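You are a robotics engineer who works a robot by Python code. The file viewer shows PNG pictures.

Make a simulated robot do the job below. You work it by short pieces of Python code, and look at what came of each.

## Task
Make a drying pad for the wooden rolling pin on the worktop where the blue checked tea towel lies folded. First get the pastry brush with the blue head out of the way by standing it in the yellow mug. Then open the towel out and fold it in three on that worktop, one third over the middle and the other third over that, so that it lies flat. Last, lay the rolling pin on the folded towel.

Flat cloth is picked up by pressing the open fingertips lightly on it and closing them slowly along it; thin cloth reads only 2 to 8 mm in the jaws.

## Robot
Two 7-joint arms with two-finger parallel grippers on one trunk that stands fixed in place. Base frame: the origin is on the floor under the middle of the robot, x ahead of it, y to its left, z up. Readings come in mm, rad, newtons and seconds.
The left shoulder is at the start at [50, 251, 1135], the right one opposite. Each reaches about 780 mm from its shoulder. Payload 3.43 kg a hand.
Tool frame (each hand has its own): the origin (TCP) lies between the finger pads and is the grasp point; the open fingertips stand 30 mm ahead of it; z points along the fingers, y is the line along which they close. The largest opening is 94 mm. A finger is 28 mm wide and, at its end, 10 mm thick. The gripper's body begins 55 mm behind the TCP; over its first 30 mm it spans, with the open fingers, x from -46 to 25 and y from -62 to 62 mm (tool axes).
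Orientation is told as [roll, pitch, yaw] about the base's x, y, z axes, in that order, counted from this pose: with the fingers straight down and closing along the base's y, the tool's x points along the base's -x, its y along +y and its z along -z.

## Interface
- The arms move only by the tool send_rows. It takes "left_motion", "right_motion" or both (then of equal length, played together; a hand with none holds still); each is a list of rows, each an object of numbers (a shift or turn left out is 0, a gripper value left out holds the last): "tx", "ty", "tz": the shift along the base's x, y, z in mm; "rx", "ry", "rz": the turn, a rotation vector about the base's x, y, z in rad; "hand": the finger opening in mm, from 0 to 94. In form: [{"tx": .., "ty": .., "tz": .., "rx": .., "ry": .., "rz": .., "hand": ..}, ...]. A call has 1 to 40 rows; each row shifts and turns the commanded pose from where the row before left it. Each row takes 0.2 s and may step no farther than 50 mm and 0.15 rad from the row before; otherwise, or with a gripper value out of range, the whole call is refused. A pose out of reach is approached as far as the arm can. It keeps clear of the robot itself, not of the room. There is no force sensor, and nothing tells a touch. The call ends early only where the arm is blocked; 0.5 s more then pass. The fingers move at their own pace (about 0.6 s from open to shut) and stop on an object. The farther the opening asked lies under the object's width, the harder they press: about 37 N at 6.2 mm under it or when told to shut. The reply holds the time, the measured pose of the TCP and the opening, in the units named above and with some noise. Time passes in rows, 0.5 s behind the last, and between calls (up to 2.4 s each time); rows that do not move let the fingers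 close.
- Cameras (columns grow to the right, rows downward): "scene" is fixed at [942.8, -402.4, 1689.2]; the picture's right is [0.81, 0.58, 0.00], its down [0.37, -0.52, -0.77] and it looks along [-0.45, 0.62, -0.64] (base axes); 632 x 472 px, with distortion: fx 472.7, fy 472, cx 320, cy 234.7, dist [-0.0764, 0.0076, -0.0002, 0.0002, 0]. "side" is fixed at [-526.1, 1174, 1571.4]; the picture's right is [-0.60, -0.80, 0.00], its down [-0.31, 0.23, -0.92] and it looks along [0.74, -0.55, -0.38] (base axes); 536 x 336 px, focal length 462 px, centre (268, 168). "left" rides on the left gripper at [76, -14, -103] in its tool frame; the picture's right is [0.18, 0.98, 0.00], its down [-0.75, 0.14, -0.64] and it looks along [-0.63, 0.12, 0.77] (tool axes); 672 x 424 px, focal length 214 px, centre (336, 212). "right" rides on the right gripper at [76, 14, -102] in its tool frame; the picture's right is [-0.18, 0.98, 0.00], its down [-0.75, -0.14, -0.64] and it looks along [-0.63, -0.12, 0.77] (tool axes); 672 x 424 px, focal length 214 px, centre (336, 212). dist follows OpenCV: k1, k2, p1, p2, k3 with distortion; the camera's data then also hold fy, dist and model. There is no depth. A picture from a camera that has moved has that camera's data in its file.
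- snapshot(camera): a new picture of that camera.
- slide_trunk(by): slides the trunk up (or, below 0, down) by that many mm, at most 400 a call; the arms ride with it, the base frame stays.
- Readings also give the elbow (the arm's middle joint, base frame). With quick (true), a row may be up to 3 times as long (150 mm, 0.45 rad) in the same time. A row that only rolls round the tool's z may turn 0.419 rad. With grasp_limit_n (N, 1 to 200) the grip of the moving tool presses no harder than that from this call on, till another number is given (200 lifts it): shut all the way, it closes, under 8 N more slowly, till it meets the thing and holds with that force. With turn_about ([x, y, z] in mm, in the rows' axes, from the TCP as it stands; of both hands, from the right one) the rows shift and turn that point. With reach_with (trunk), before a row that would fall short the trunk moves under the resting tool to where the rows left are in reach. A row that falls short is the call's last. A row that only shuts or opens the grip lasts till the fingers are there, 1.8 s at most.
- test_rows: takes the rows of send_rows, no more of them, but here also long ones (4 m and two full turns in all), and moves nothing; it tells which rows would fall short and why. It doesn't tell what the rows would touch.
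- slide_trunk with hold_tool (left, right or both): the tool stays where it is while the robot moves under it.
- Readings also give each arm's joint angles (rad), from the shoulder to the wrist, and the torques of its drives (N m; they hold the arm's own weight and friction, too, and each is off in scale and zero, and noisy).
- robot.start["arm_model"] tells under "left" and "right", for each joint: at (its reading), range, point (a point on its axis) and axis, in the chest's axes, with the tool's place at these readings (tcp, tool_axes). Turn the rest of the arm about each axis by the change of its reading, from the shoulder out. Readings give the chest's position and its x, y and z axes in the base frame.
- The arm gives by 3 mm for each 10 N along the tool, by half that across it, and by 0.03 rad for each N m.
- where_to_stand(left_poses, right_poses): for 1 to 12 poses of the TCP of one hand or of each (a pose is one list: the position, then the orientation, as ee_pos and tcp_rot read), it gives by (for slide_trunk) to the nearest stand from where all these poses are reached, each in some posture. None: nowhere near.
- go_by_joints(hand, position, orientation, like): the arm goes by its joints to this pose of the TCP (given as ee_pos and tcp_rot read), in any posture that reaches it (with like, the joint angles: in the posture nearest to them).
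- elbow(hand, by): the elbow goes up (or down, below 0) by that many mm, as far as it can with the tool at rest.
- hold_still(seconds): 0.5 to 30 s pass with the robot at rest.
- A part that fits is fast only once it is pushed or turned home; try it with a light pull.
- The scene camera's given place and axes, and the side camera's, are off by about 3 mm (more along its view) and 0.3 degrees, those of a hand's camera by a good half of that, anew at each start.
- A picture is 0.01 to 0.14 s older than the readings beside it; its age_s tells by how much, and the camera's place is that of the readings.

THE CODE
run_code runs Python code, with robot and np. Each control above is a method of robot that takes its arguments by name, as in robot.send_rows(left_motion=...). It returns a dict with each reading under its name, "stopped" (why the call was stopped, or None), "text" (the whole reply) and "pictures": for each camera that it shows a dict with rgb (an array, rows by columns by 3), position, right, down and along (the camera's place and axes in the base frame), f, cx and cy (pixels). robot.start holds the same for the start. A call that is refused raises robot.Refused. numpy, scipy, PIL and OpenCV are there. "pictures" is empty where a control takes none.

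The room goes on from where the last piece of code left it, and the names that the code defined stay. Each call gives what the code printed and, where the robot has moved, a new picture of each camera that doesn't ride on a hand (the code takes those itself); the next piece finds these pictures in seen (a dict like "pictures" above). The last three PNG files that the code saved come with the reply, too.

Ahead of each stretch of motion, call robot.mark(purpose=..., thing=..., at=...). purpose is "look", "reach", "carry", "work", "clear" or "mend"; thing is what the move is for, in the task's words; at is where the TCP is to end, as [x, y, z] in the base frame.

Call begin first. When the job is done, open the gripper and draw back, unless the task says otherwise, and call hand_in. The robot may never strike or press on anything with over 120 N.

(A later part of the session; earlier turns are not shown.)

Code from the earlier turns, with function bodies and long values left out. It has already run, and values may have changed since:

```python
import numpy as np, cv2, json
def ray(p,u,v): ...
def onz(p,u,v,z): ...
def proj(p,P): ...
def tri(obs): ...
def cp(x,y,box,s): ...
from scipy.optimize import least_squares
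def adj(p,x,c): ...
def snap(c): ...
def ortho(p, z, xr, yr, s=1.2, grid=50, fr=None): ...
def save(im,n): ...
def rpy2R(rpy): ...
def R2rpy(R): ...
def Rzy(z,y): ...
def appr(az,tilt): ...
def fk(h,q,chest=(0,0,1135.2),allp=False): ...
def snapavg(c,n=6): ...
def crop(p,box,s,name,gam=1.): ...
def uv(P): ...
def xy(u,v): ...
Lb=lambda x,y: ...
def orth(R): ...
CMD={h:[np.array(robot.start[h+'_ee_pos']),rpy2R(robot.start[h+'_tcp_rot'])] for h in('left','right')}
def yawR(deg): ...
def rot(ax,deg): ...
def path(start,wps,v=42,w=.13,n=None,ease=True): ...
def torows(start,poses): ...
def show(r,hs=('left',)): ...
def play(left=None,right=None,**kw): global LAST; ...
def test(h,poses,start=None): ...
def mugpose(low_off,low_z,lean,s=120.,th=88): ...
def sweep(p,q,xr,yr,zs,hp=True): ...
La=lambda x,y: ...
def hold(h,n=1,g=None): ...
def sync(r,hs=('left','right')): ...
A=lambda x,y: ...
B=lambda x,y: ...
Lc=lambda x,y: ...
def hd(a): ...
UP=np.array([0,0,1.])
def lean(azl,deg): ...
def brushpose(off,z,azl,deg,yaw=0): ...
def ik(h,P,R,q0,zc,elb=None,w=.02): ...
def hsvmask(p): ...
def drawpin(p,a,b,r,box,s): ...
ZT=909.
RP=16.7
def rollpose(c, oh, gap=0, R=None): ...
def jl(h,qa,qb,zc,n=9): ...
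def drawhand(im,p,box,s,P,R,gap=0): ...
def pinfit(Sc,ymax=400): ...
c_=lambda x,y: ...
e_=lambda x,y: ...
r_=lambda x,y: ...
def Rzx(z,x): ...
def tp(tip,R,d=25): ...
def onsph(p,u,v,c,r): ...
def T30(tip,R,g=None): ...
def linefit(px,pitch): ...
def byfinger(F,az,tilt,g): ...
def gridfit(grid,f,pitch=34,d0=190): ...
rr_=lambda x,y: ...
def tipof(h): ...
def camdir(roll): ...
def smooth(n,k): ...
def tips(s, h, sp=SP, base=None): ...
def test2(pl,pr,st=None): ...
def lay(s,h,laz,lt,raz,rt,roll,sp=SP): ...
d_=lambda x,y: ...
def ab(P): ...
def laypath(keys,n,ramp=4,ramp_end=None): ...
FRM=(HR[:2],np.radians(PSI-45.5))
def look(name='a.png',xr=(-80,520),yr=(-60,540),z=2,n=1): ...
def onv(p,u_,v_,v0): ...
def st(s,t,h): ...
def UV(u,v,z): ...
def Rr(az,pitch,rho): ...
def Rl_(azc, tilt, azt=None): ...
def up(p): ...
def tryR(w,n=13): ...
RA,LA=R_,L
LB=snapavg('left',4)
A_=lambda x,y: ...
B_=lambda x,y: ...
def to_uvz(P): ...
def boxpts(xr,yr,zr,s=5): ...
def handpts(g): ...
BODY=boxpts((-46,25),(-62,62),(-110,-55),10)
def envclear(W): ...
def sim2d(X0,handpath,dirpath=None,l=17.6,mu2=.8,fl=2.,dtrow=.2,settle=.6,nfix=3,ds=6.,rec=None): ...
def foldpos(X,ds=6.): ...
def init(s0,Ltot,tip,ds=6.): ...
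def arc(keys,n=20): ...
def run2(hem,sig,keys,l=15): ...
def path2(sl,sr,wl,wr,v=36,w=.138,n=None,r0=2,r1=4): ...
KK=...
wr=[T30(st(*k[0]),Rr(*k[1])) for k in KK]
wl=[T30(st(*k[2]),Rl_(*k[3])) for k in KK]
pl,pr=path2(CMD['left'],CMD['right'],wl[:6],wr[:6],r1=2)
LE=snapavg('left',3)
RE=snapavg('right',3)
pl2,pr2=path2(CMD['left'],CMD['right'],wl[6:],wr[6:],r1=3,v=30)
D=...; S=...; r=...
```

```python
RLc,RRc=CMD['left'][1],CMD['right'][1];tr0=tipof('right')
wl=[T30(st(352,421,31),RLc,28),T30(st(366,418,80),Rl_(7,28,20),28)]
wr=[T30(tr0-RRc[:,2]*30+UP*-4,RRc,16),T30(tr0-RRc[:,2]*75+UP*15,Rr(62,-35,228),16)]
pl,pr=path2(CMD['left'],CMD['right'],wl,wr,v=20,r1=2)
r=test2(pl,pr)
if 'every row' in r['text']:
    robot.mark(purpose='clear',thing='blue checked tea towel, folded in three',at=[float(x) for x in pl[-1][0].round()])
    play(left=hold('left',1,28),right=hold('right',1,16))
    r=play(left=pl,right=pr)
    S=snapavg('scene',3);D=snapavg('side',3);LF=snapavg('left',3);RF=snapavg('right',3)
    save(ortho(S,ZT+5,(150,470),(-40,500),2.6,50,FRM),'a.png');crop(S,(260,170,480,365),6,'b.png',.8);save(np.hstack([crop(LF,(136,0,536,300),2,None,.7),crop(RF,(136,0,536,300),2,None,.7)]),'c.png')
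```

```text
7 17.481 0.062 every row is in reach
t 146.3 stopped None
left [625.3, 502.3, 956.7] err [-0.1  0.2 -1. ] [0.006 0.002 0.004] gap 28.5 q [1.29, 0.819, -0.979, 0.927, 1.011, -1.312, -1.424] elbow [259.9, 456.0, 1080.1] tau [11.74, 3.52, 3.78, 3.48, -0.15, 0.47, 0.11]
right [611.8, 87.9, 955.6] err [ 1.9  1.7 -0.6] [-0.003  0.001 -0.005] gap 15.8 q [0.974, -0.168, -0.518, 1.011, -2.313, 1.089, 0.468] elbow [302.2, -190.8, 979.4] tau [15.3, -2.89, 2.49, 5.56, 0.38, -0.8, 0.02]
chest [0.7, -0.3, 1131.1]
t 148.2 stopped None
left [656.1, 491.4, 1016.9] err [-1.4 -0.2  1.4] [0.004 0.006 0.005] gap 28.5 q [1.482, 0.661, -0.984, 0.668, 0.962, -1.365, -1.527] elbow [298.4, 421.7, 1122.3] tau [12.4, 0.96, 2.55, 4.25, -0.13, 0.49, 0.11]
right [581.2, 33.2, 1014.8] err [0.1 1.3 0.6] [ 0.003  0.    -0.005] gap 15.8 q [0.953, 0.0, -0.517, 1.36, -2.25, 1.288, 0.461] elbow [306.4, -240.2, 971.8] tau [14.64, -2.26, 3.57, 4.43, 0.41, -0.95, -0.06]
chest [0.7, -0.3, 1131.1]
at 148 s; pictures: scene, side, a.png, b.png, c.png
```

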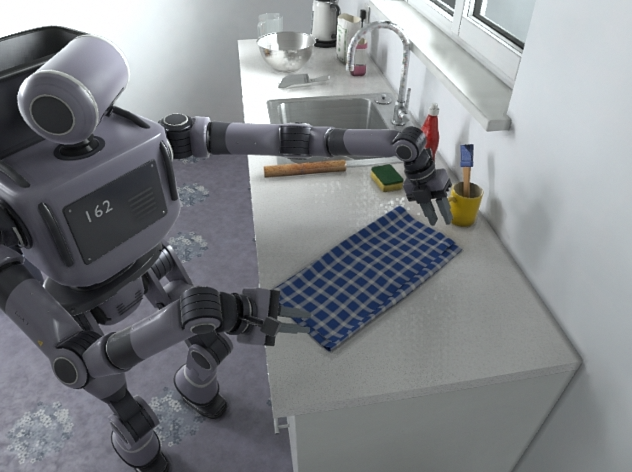

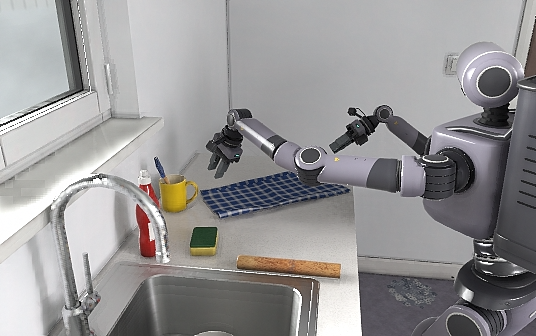

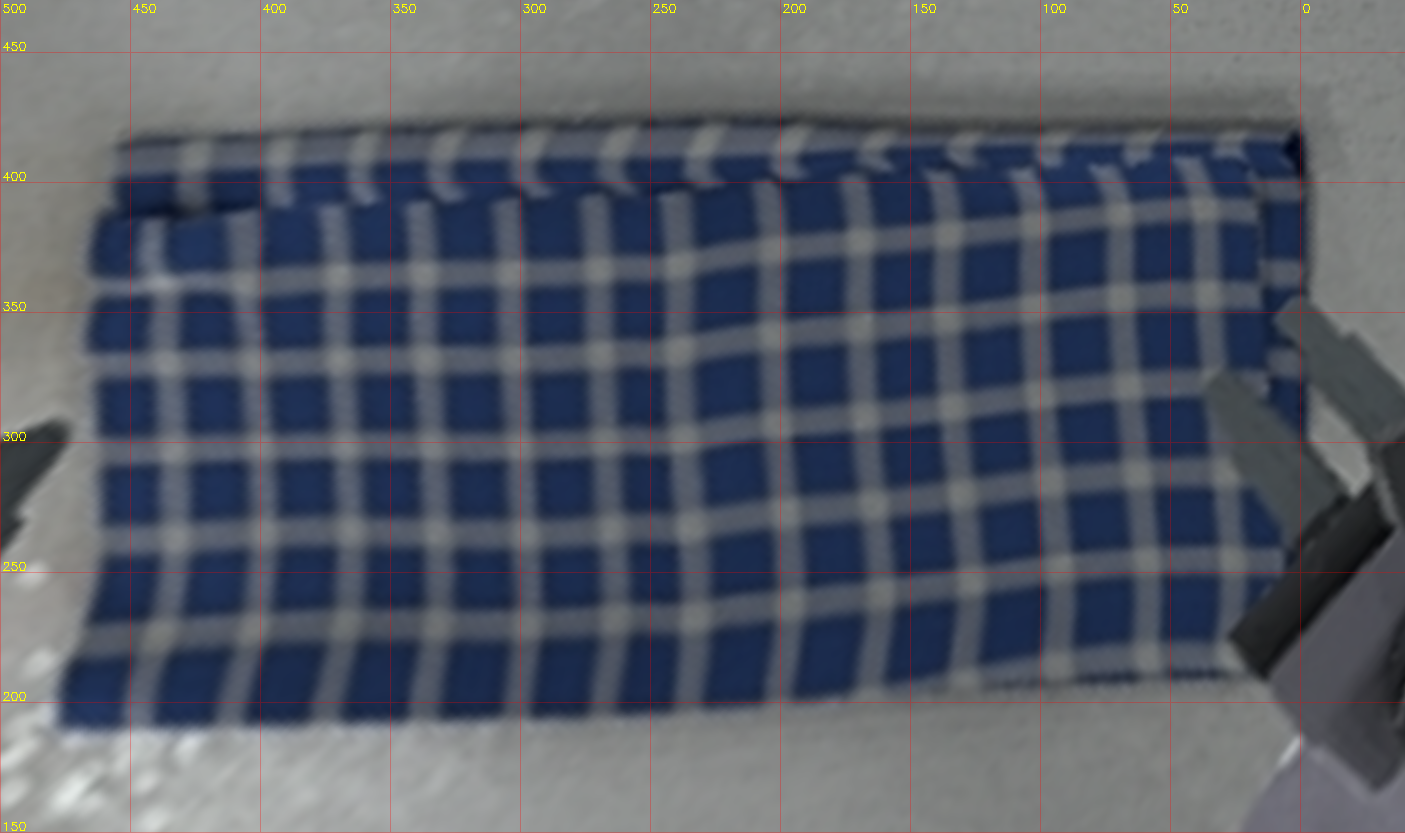

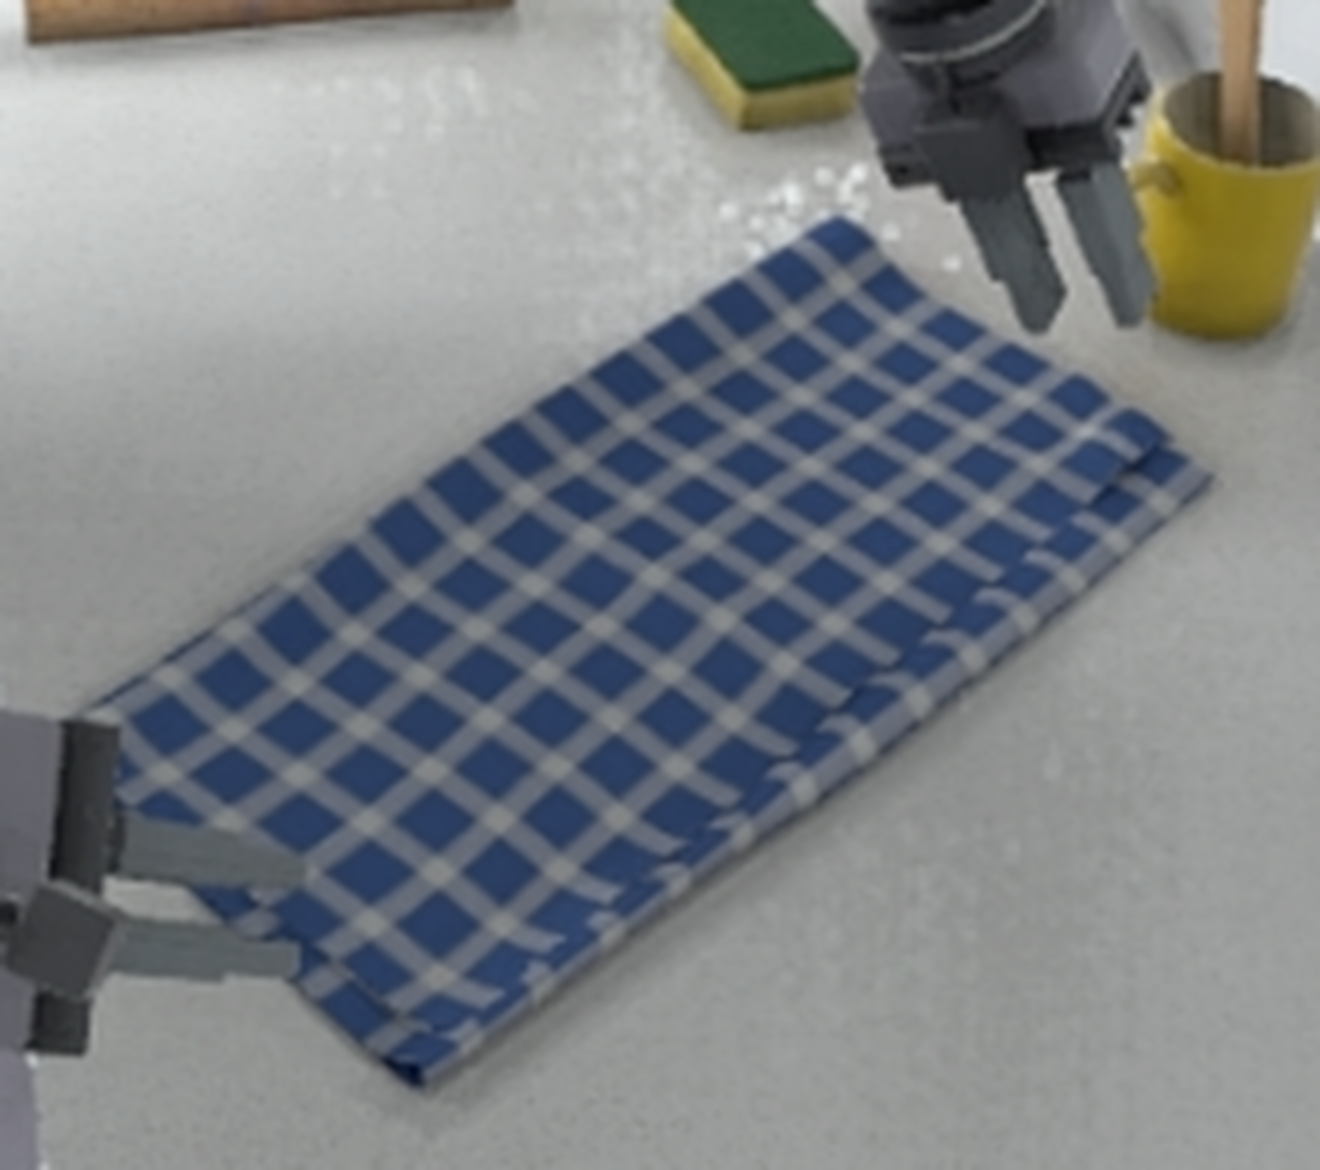

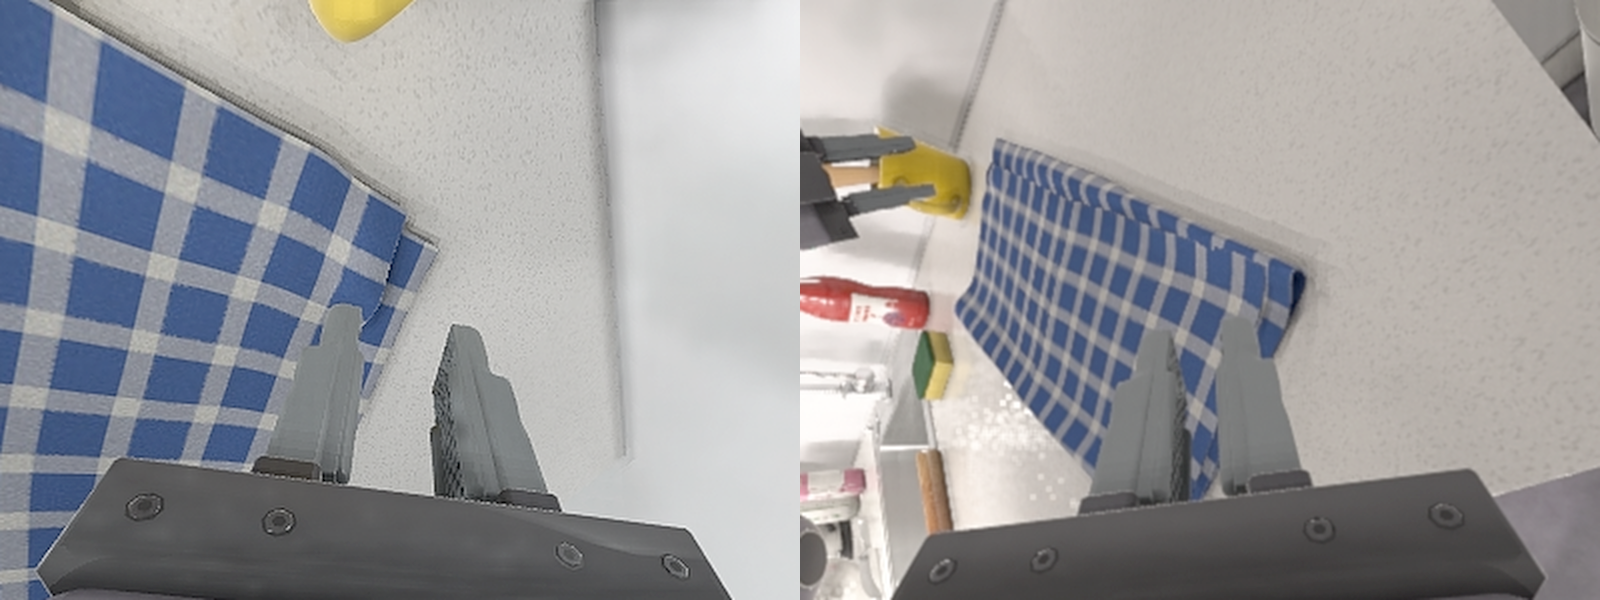

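```python
S=snapavg('scene',8);D=snapavg('side',8);LF=snapavg('left',4);RF=snapavg('right',4)
crop(D,(195,165,295,225),14,'a.png',.7);crop(S,(350,195,450,265),14,'b.png',.7);crop(LF,(0,0,400,330),3.5,'c.png',.7)
```

```text
at 148 s; pictures: a.png, b.png, c.png
```

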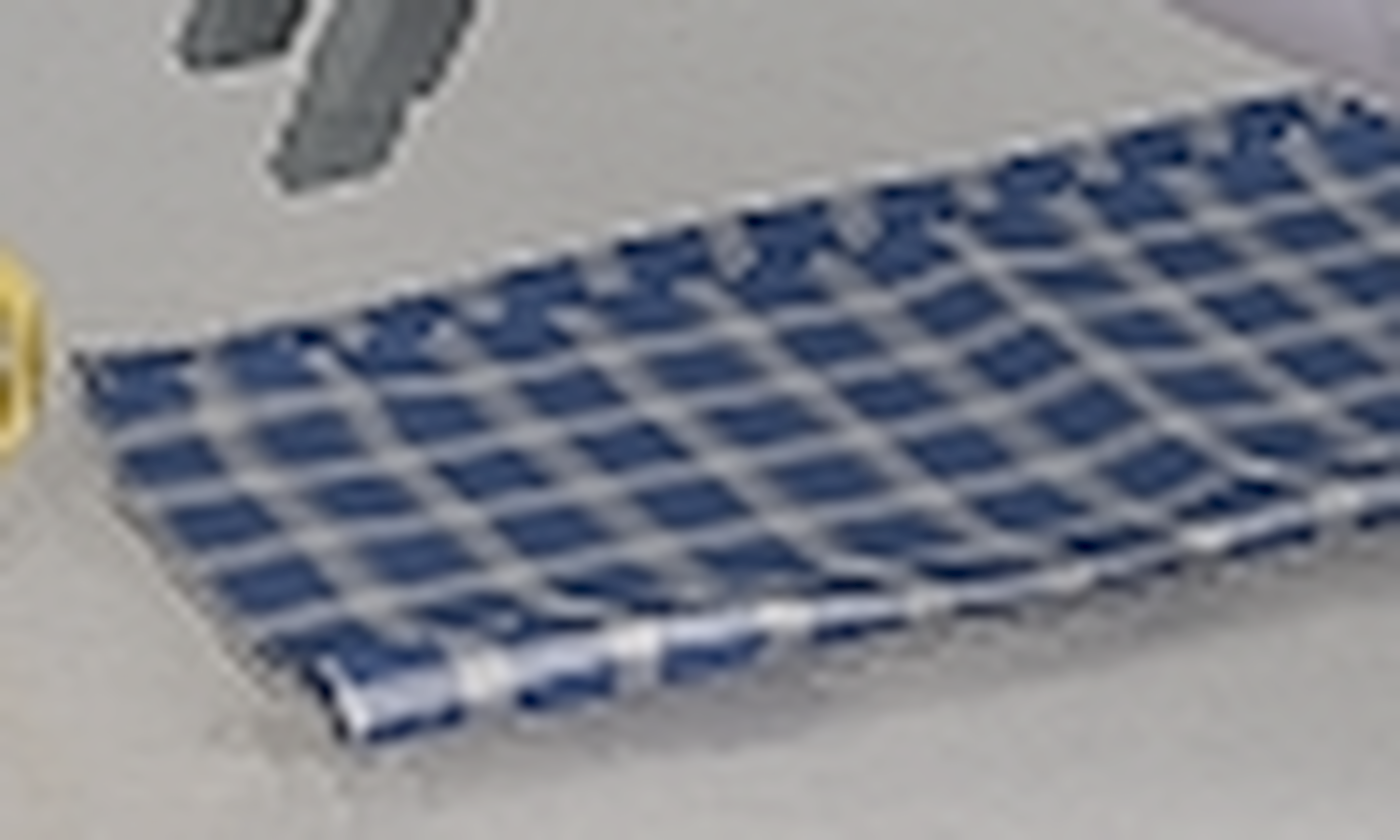

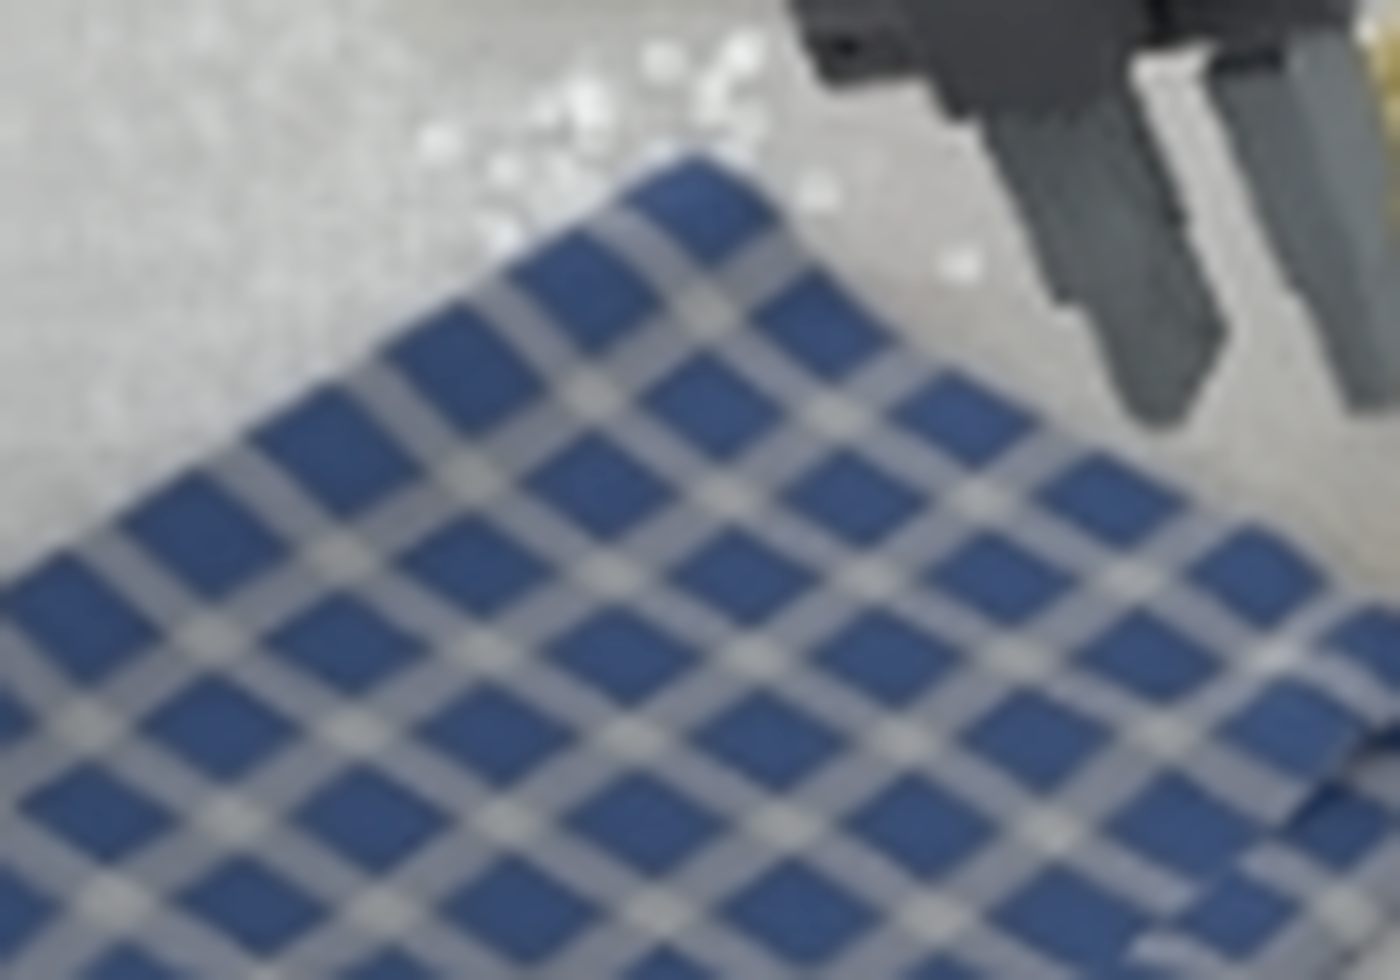

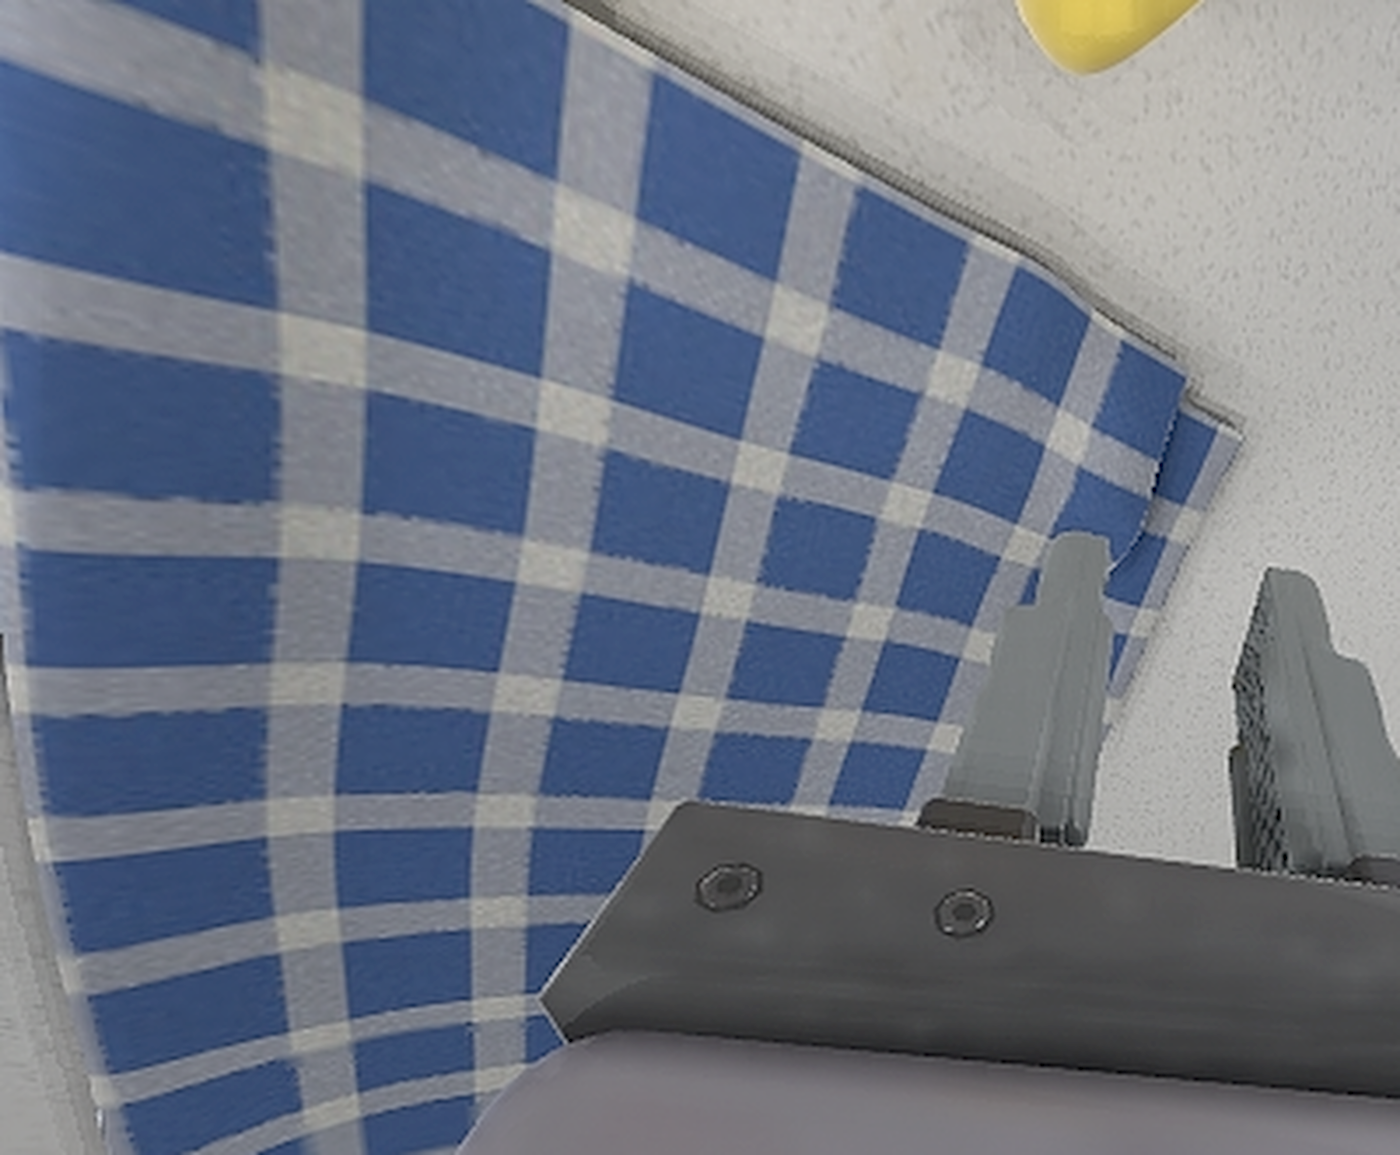

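```python
s_=lambda x,y:(S,*cp(x,y,(350,195),14));d_=lambda x,y:(D,*cp(x,y,(195,165),14));l_=lambda x,y:(LF,*cp(x,y,(0,0),3.5))
for nm,o in [('k4 j0',[s_(708,308),l_(315,118)]),('k4 j1',[s_(595,393),l_(320,350)]),('k4 j2',[s_(472,477),l_(318,533)]),('k4 j3',[s_(342,557),l_(308,686)]),('k4 j4',[s_(208,637),l_(300,816)]),('k3 j0',[s_(842,415),l_(595,228)]),('k2 j0',[s_(985,498),l_(798,318)]),('k1 j0',[s_(1135,578),l_(953,378)]),('k0 j0',[s_(1275,652),l_(1068,437)]),('k2 j2',[s_(762,657),l_(727,596)]),('k3 j3',[s_(355,730),l_(502,813)])]:
    X,e=tri(o);print(nm,ab(X),e)
print('k5 j2',[ (ab(x[0]),x[1]) for x in [tri([d_(783,615),l_(5,520)]),tri([d_(925,603),l_(15,690)]),tri([d_(1070,582),l_(40,840)])]])
print('top of left end',[(ab(x[0]),x[1]) for x in [tri([s_(697,152),d_(330,662)]),tri([s_(697,152),d_(350,700)])]])
for px in [(697,152),(615,205),(495,285),(370,368),(228,455),(95,538)]:
    print([ab(onz(S,*cp(*px,(350,195),14),ZT+h_)) for h_ in(15,20,25)])
for px in [(360,745),(640,690),(1215,560)]:
    print([ab(onz(D,*cp(*px,(195,165),14),ZT+h_)) for h_ in(0,4,8)])
```

```text
k4 j0 [232.3 432.4  12.1] [1.3, 1.3]
k4 j1 [233.3 398.7   9.8] [1.1, 1.1]
k4 j2 [233.4 364.9   7.4] [1.3, 1.3]
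k4 j3 [232.5 330.8   6.1] [1.4, 1.4]
k4 j4 [231.6 296.8   5.3] [1.7, 1.7]
k3 j0 [264.8 434.1   5. ] [1.1, 1.1]
k2 j0 [298.4 434.6   5.3] [0.9, 0.9]
k1 j0 [331.4 437.    5.4] [0.7, 0.7]
k0 j0 [362.4 436.4   7.8] [0.2, 0.2]
k2 j2 [299.1 369.9   3.5] [0.6, 0.6]
k3 j3 [264.6 299.9   3.4] [1.2, 1.2]
k5 j2 [(array([204.5, 360.3,  16.5]), [0.4, 0.4]), (array([202.3, 327.8,  13.5]), [0.2, 0.2]), (array([202.2, 293.3,  11.2]), [0.3, 0.3])]
top of left end [(array([206.7, 458.7,  24.3]), [2.7, 2.7]), (array([202.5, 459.5,  19.6]), [1.0, 1.0])]
[array([198.8, 465.9,  15. ]), array([202.9, 460.2,  20. ]), array([207. , 454.6,  25. ])]
[array([199.7, 440.6,  15. ]), array([203.8, 435.1,  20. ]), array([207.9, 429.6,  25. ])]
[array([201.4, 404. ,  15. ]), array([205.5, 398.7,  20. ]), array([209.6, 393.5,  25. ])]
[array([203.2, 367.2,  15. ]), array([207.2, 362.2,  20. ]), array([211.3, 357.1,  25. ])]
[array([203.6, 328.4,  15. ]), array([207.6, 323.6,  20. ]), array([211.7, 318.8,  25. ])]
[array([204.2, 292.9,  15. ]), array([208.3, 288.3,  20. ]), array([212.4, 283.8,  25. ])]
[array([216.1, 452.4,   0. ]), array([209.1, 454.7,   4. ]), array([202. , 456.9,   8. ])]
[array([214.5, 389.4,   0. ]), array([207.5, 392. ,   4. ]), array([200.5, 394.6,   8. ])]
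[array([218.7, 249.7,   0. ]), array([211.7, 253.1,   4. ]), array([204.6, 256.6,   8. ])]
at 148 s; pictures: none, as the robot has not moved
```

```python
crop(RF,(330,100,410,180),14,'a.png',.6);crop(S,(305,315,365,360),22,'b.png',.6)
save(np.vstack([crop(S,(255,150,365,190),12,None,.8),crop(D,(232,248,342,288),12,None,.8)]),'c.png')
```

```text
at 148 s; pictures: a.png, b.png, c.png
```

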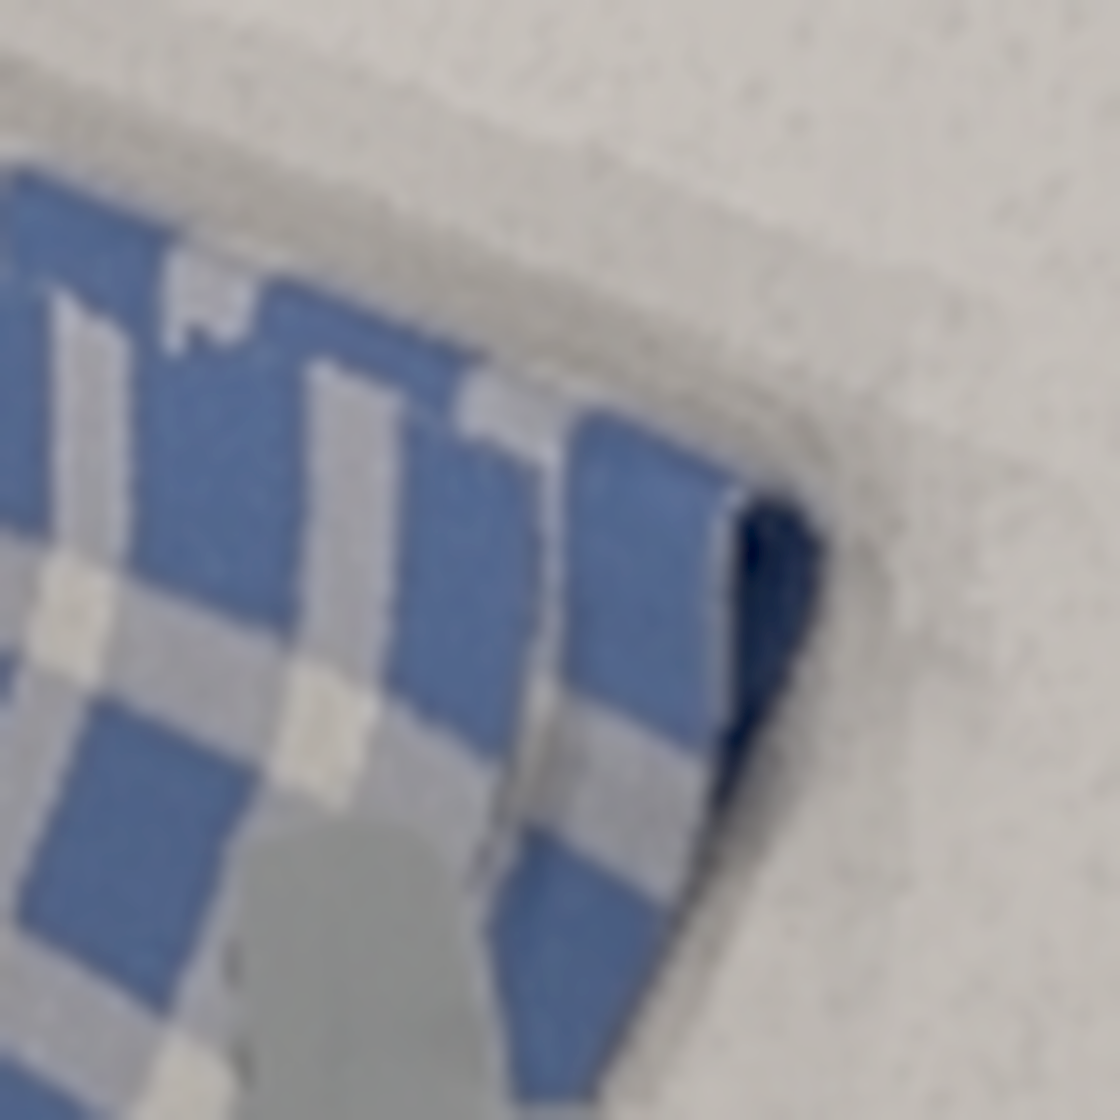

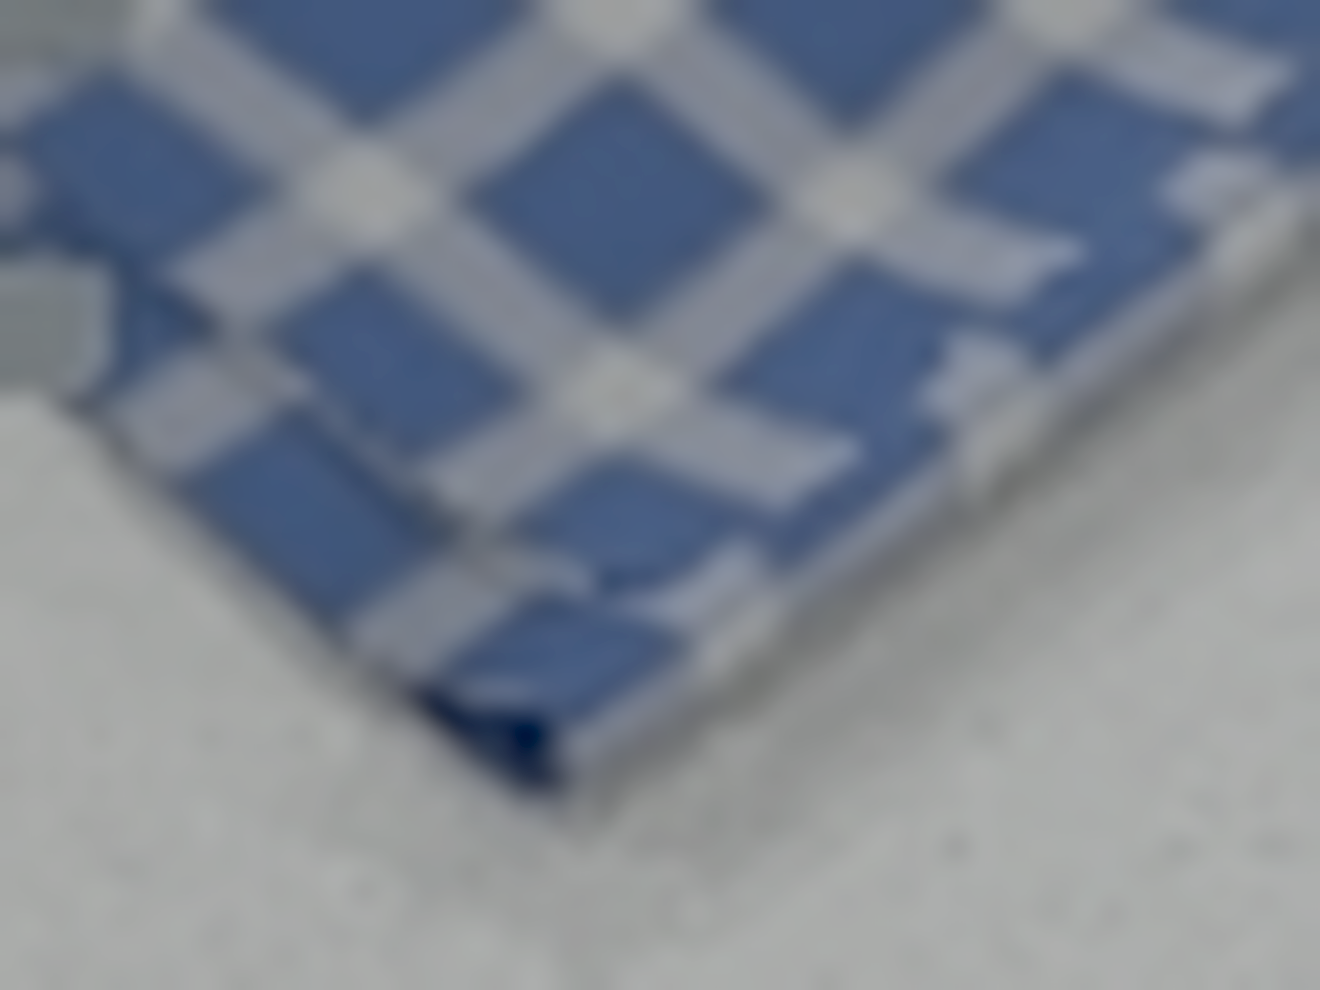

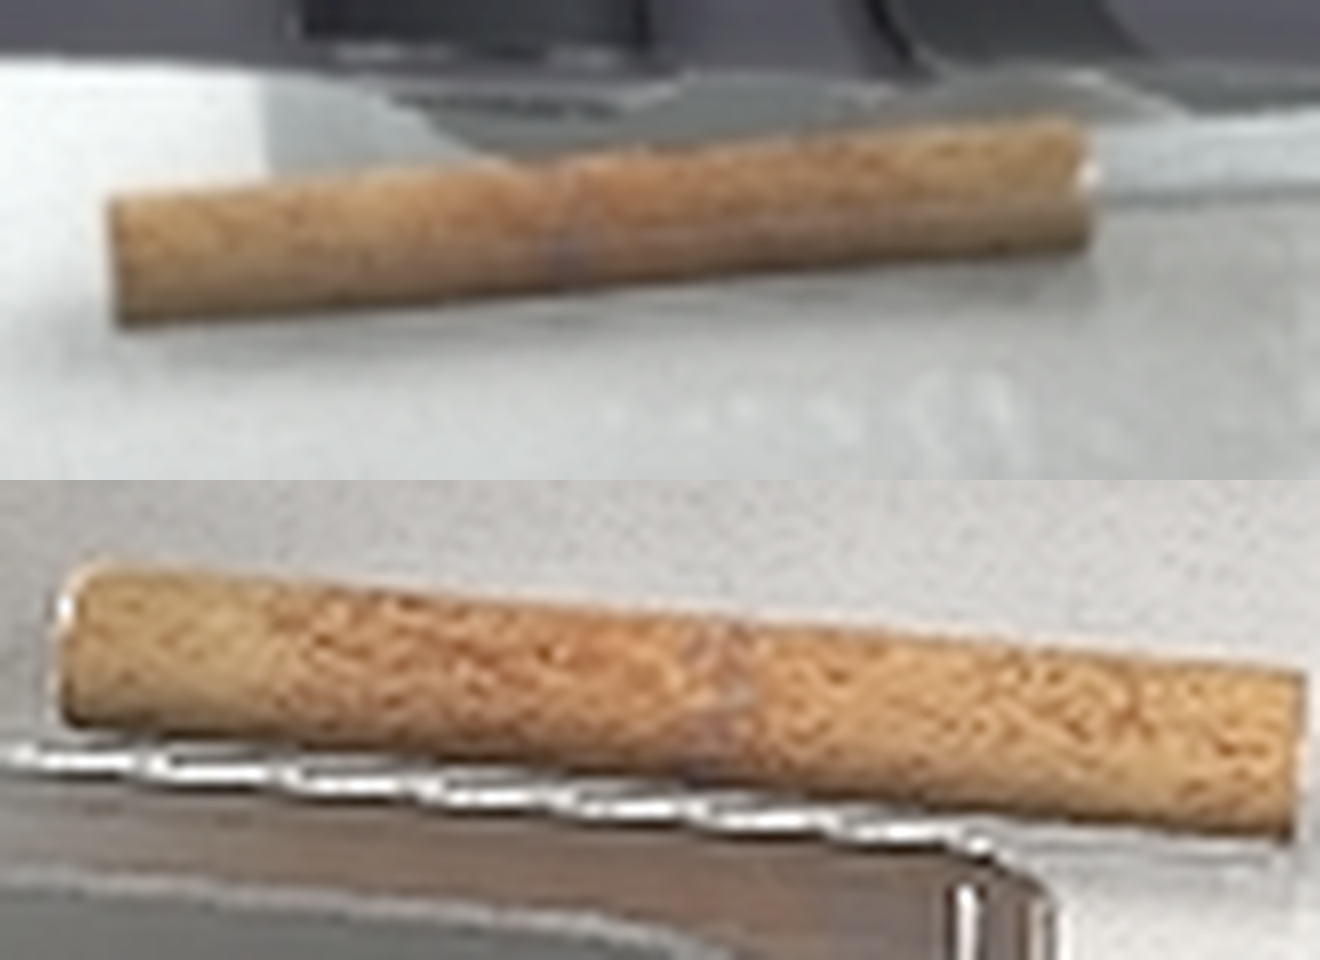

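```python
a1,e_1=tri([(S,*cp(113,262,(255,150),12)),(D,*cp(1297,272,(232,248),12))]);b1,e_2=tri([(S,*cp(1085,185,(255,150),12)),(D,*cp(68,165,(232,248),12))])
print(a1,e_1,b1,e_2,np.linalg.norm(a1-b1))
# refine with the left hand camera's silhouette (picture LB, taken beside the pin)
sil=[(148,110),(158,300),(176,600),(341,150),(322,350),(299,600)]
def resid(x):
    a=np.array([x[0],x[1],926.]);d=hd(x[2]);o=[]
    for px in sil:
        oo,dd=ray(LB,*cp(*px,(130,20),3));nn=np.cross(dd,d);nn/=np.linalg.norm(nn);o.append(abs((oo-a)@nn)-RP)
    o.append(.1*((a-(a1+b1)/2)@d));return o
sol=least_squares(resid,[*((a1+b1)/2)[:2],44.5]);print(sol.x,np.round(sol.fun,2))
PC=np.array([sol.x[0],sol.x[1],926.]);paz=sol.x[2]
save(np.hstack([drawpin(LB,PC-hd(paz)*125,PC+hd(paz)*125,RP,np.array((130,20,330,280)),3),drawpin(LA,PC-hd(paz)*125,PC+hd(paz)*125,RP,np.array((150,20,350,280)),3)]),'a.png')
print(uv(PC),ab(PC),robot.start['right_ee_pos'],robot.start['left_ee_pos'])
```

```text
[110.3 488.2 928.2] [0.2, 0.2] [286.2 662.1 928.4] [0.4, 0.4] 247.3500758035057
[200.66014399 572.73000235  44.88310751] [0.15 0.51 0.88 0.23 0.35 0.84 0.  ]
[763.2 160.9] [-109.4  390.8   17. ] [275.0, 50.0, 1316.9] [343.3, 441.5, 1217.0]
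at 148 s; pictures: a.png
```

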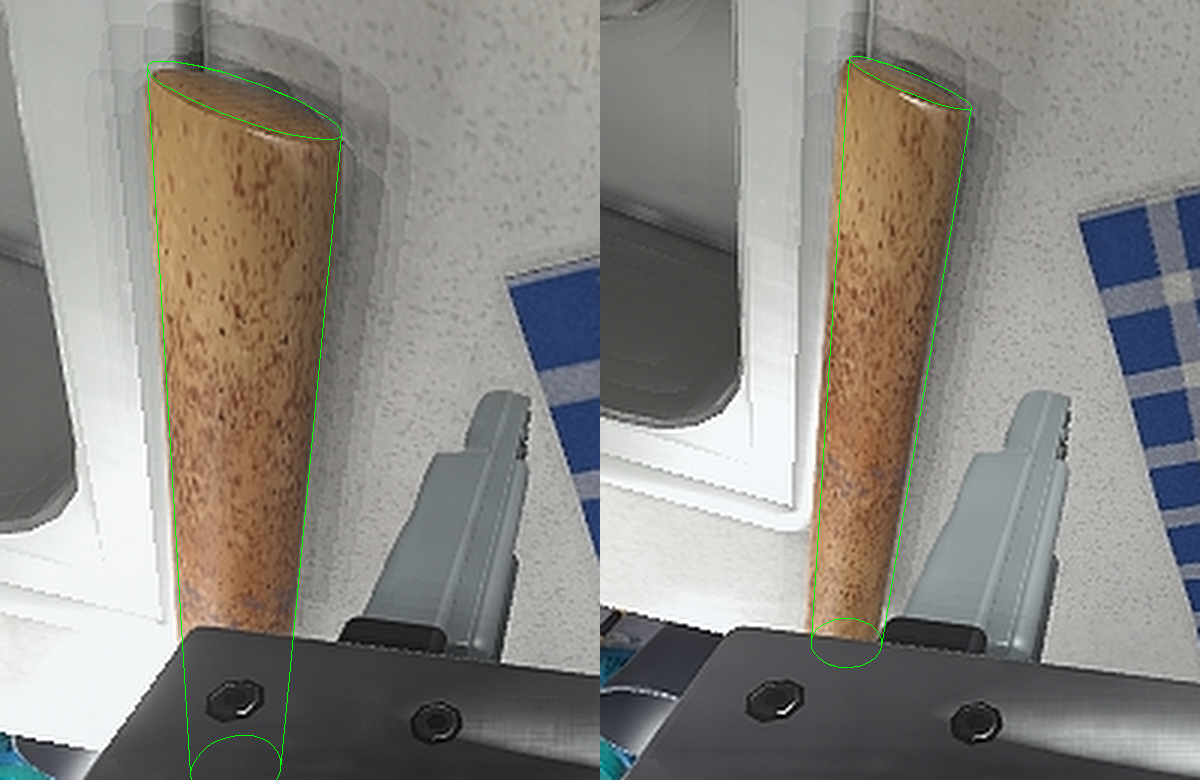

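```python
PC=np.array([199.7,573.7,926.]);Rk=Rl_(44.8-90,0)
tipk=np.r_[PC[:2],917.]
wl=[T30(st(215,410,112),Rl_(-12,16,20),50),T30(st(10,397,102),Rl_(-38,2,20),50),T30(tipk+UP*62,Rk,50),T30(tipk,Rk,50)]
pl=path(CMD['left'],wl,v=44,w=.13,ease=True)
last=pl.pop();prev=pl[-1];pl+=[((prev[0]+last[0]*2)/3,Rk,50),last]
pr=path(CMD['right'],[(np.array([500,-50,1070.]),Rr(55,-28,205),60),(np.array([420,-110,1100.]),Rr(48,-20,185),60)],n=len(pl))
for p in pl:print(ab(p[0]+30*p[1][:,2]),end=' ')
r=test2(pl,pr)
PADC=st(310,229,0);Rq=Rl_(78.5-90,0)
print(robot.test_rows(left_motion=torows(CMD['left'],pl+[T30(tipk+UP*80,Rk),T30(PADC+UP*90,Rq),T30(PADC+UP*10,Rq)]))['text'])
if 'every row' in r['text']:
    robot.mark(purpose='reach',thing='wooden rolling pin',at=[float(x) for x in pl[-1][0].round()])
    r=play(left=pl,right=pr)
    LG=snapavg('left',3);S=snapavg('scene',4)
    save(drawpin(LG,PC-hd(44.8)*125,PC+hd(44.8)*125,RP,np.array((186,0,486,280)),4),'a.png')
    save(ortho(S,ZT+5,(150,470),(-40,500),2.6,50,FRM),'b.png')
```

```text
[345.2 416.9  86.8] [303.2 414.8  99.3] [260.1 412.5 108.5] [216.  410.1 112. ] [171.7 407.3 111.1] [127.4 404.3 109.4] [ 83.3 401.4 107.1] [ 39.4 398.7 104.3] [ -4.1 396.3 100.7] [-46.9 394.3  95.1] [-88.8 392.4  85.5] [-110.6  391.5   55.1] [-110.6  391.5   23. ] [-110.6  391.5   13. ] [-110.6  391.5    8. ] 15 42.854 0.121 every row is in reach
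every row is in reach
t 151.6 stopped None
left [198.8, 575.3, 947.3] err [-0.9  1.6  0.3] [ 0.007 -0.006  0.004] gap 50.4 q [1.286, 2.121, -1.403, 1.979, 1.67, -1.436, -2.491] elbow [-80.4, 513.8, 1173.3] tau [0.38, 4.68, 4.91, -0.81, 0.08, 0.11, 0.16]
right [420.5, -110.6, 1098.7] err [ 0.5 -0.6 -1.3] [ 0.005 -0.003 -0.005] gap 60.0 q [0.634, 0.503, -0.29, 2.386, -2.192, 1.354, 0.293] elbow [223.4, -389.7, 931.7] tau [8.85, 1.75, 3.61, 1.62, -0.14, -1.06, -0.02]
chest [0.7, -0.3, 1130.9]
at 152 s; pictures: scene, side, a.png, b.png
```

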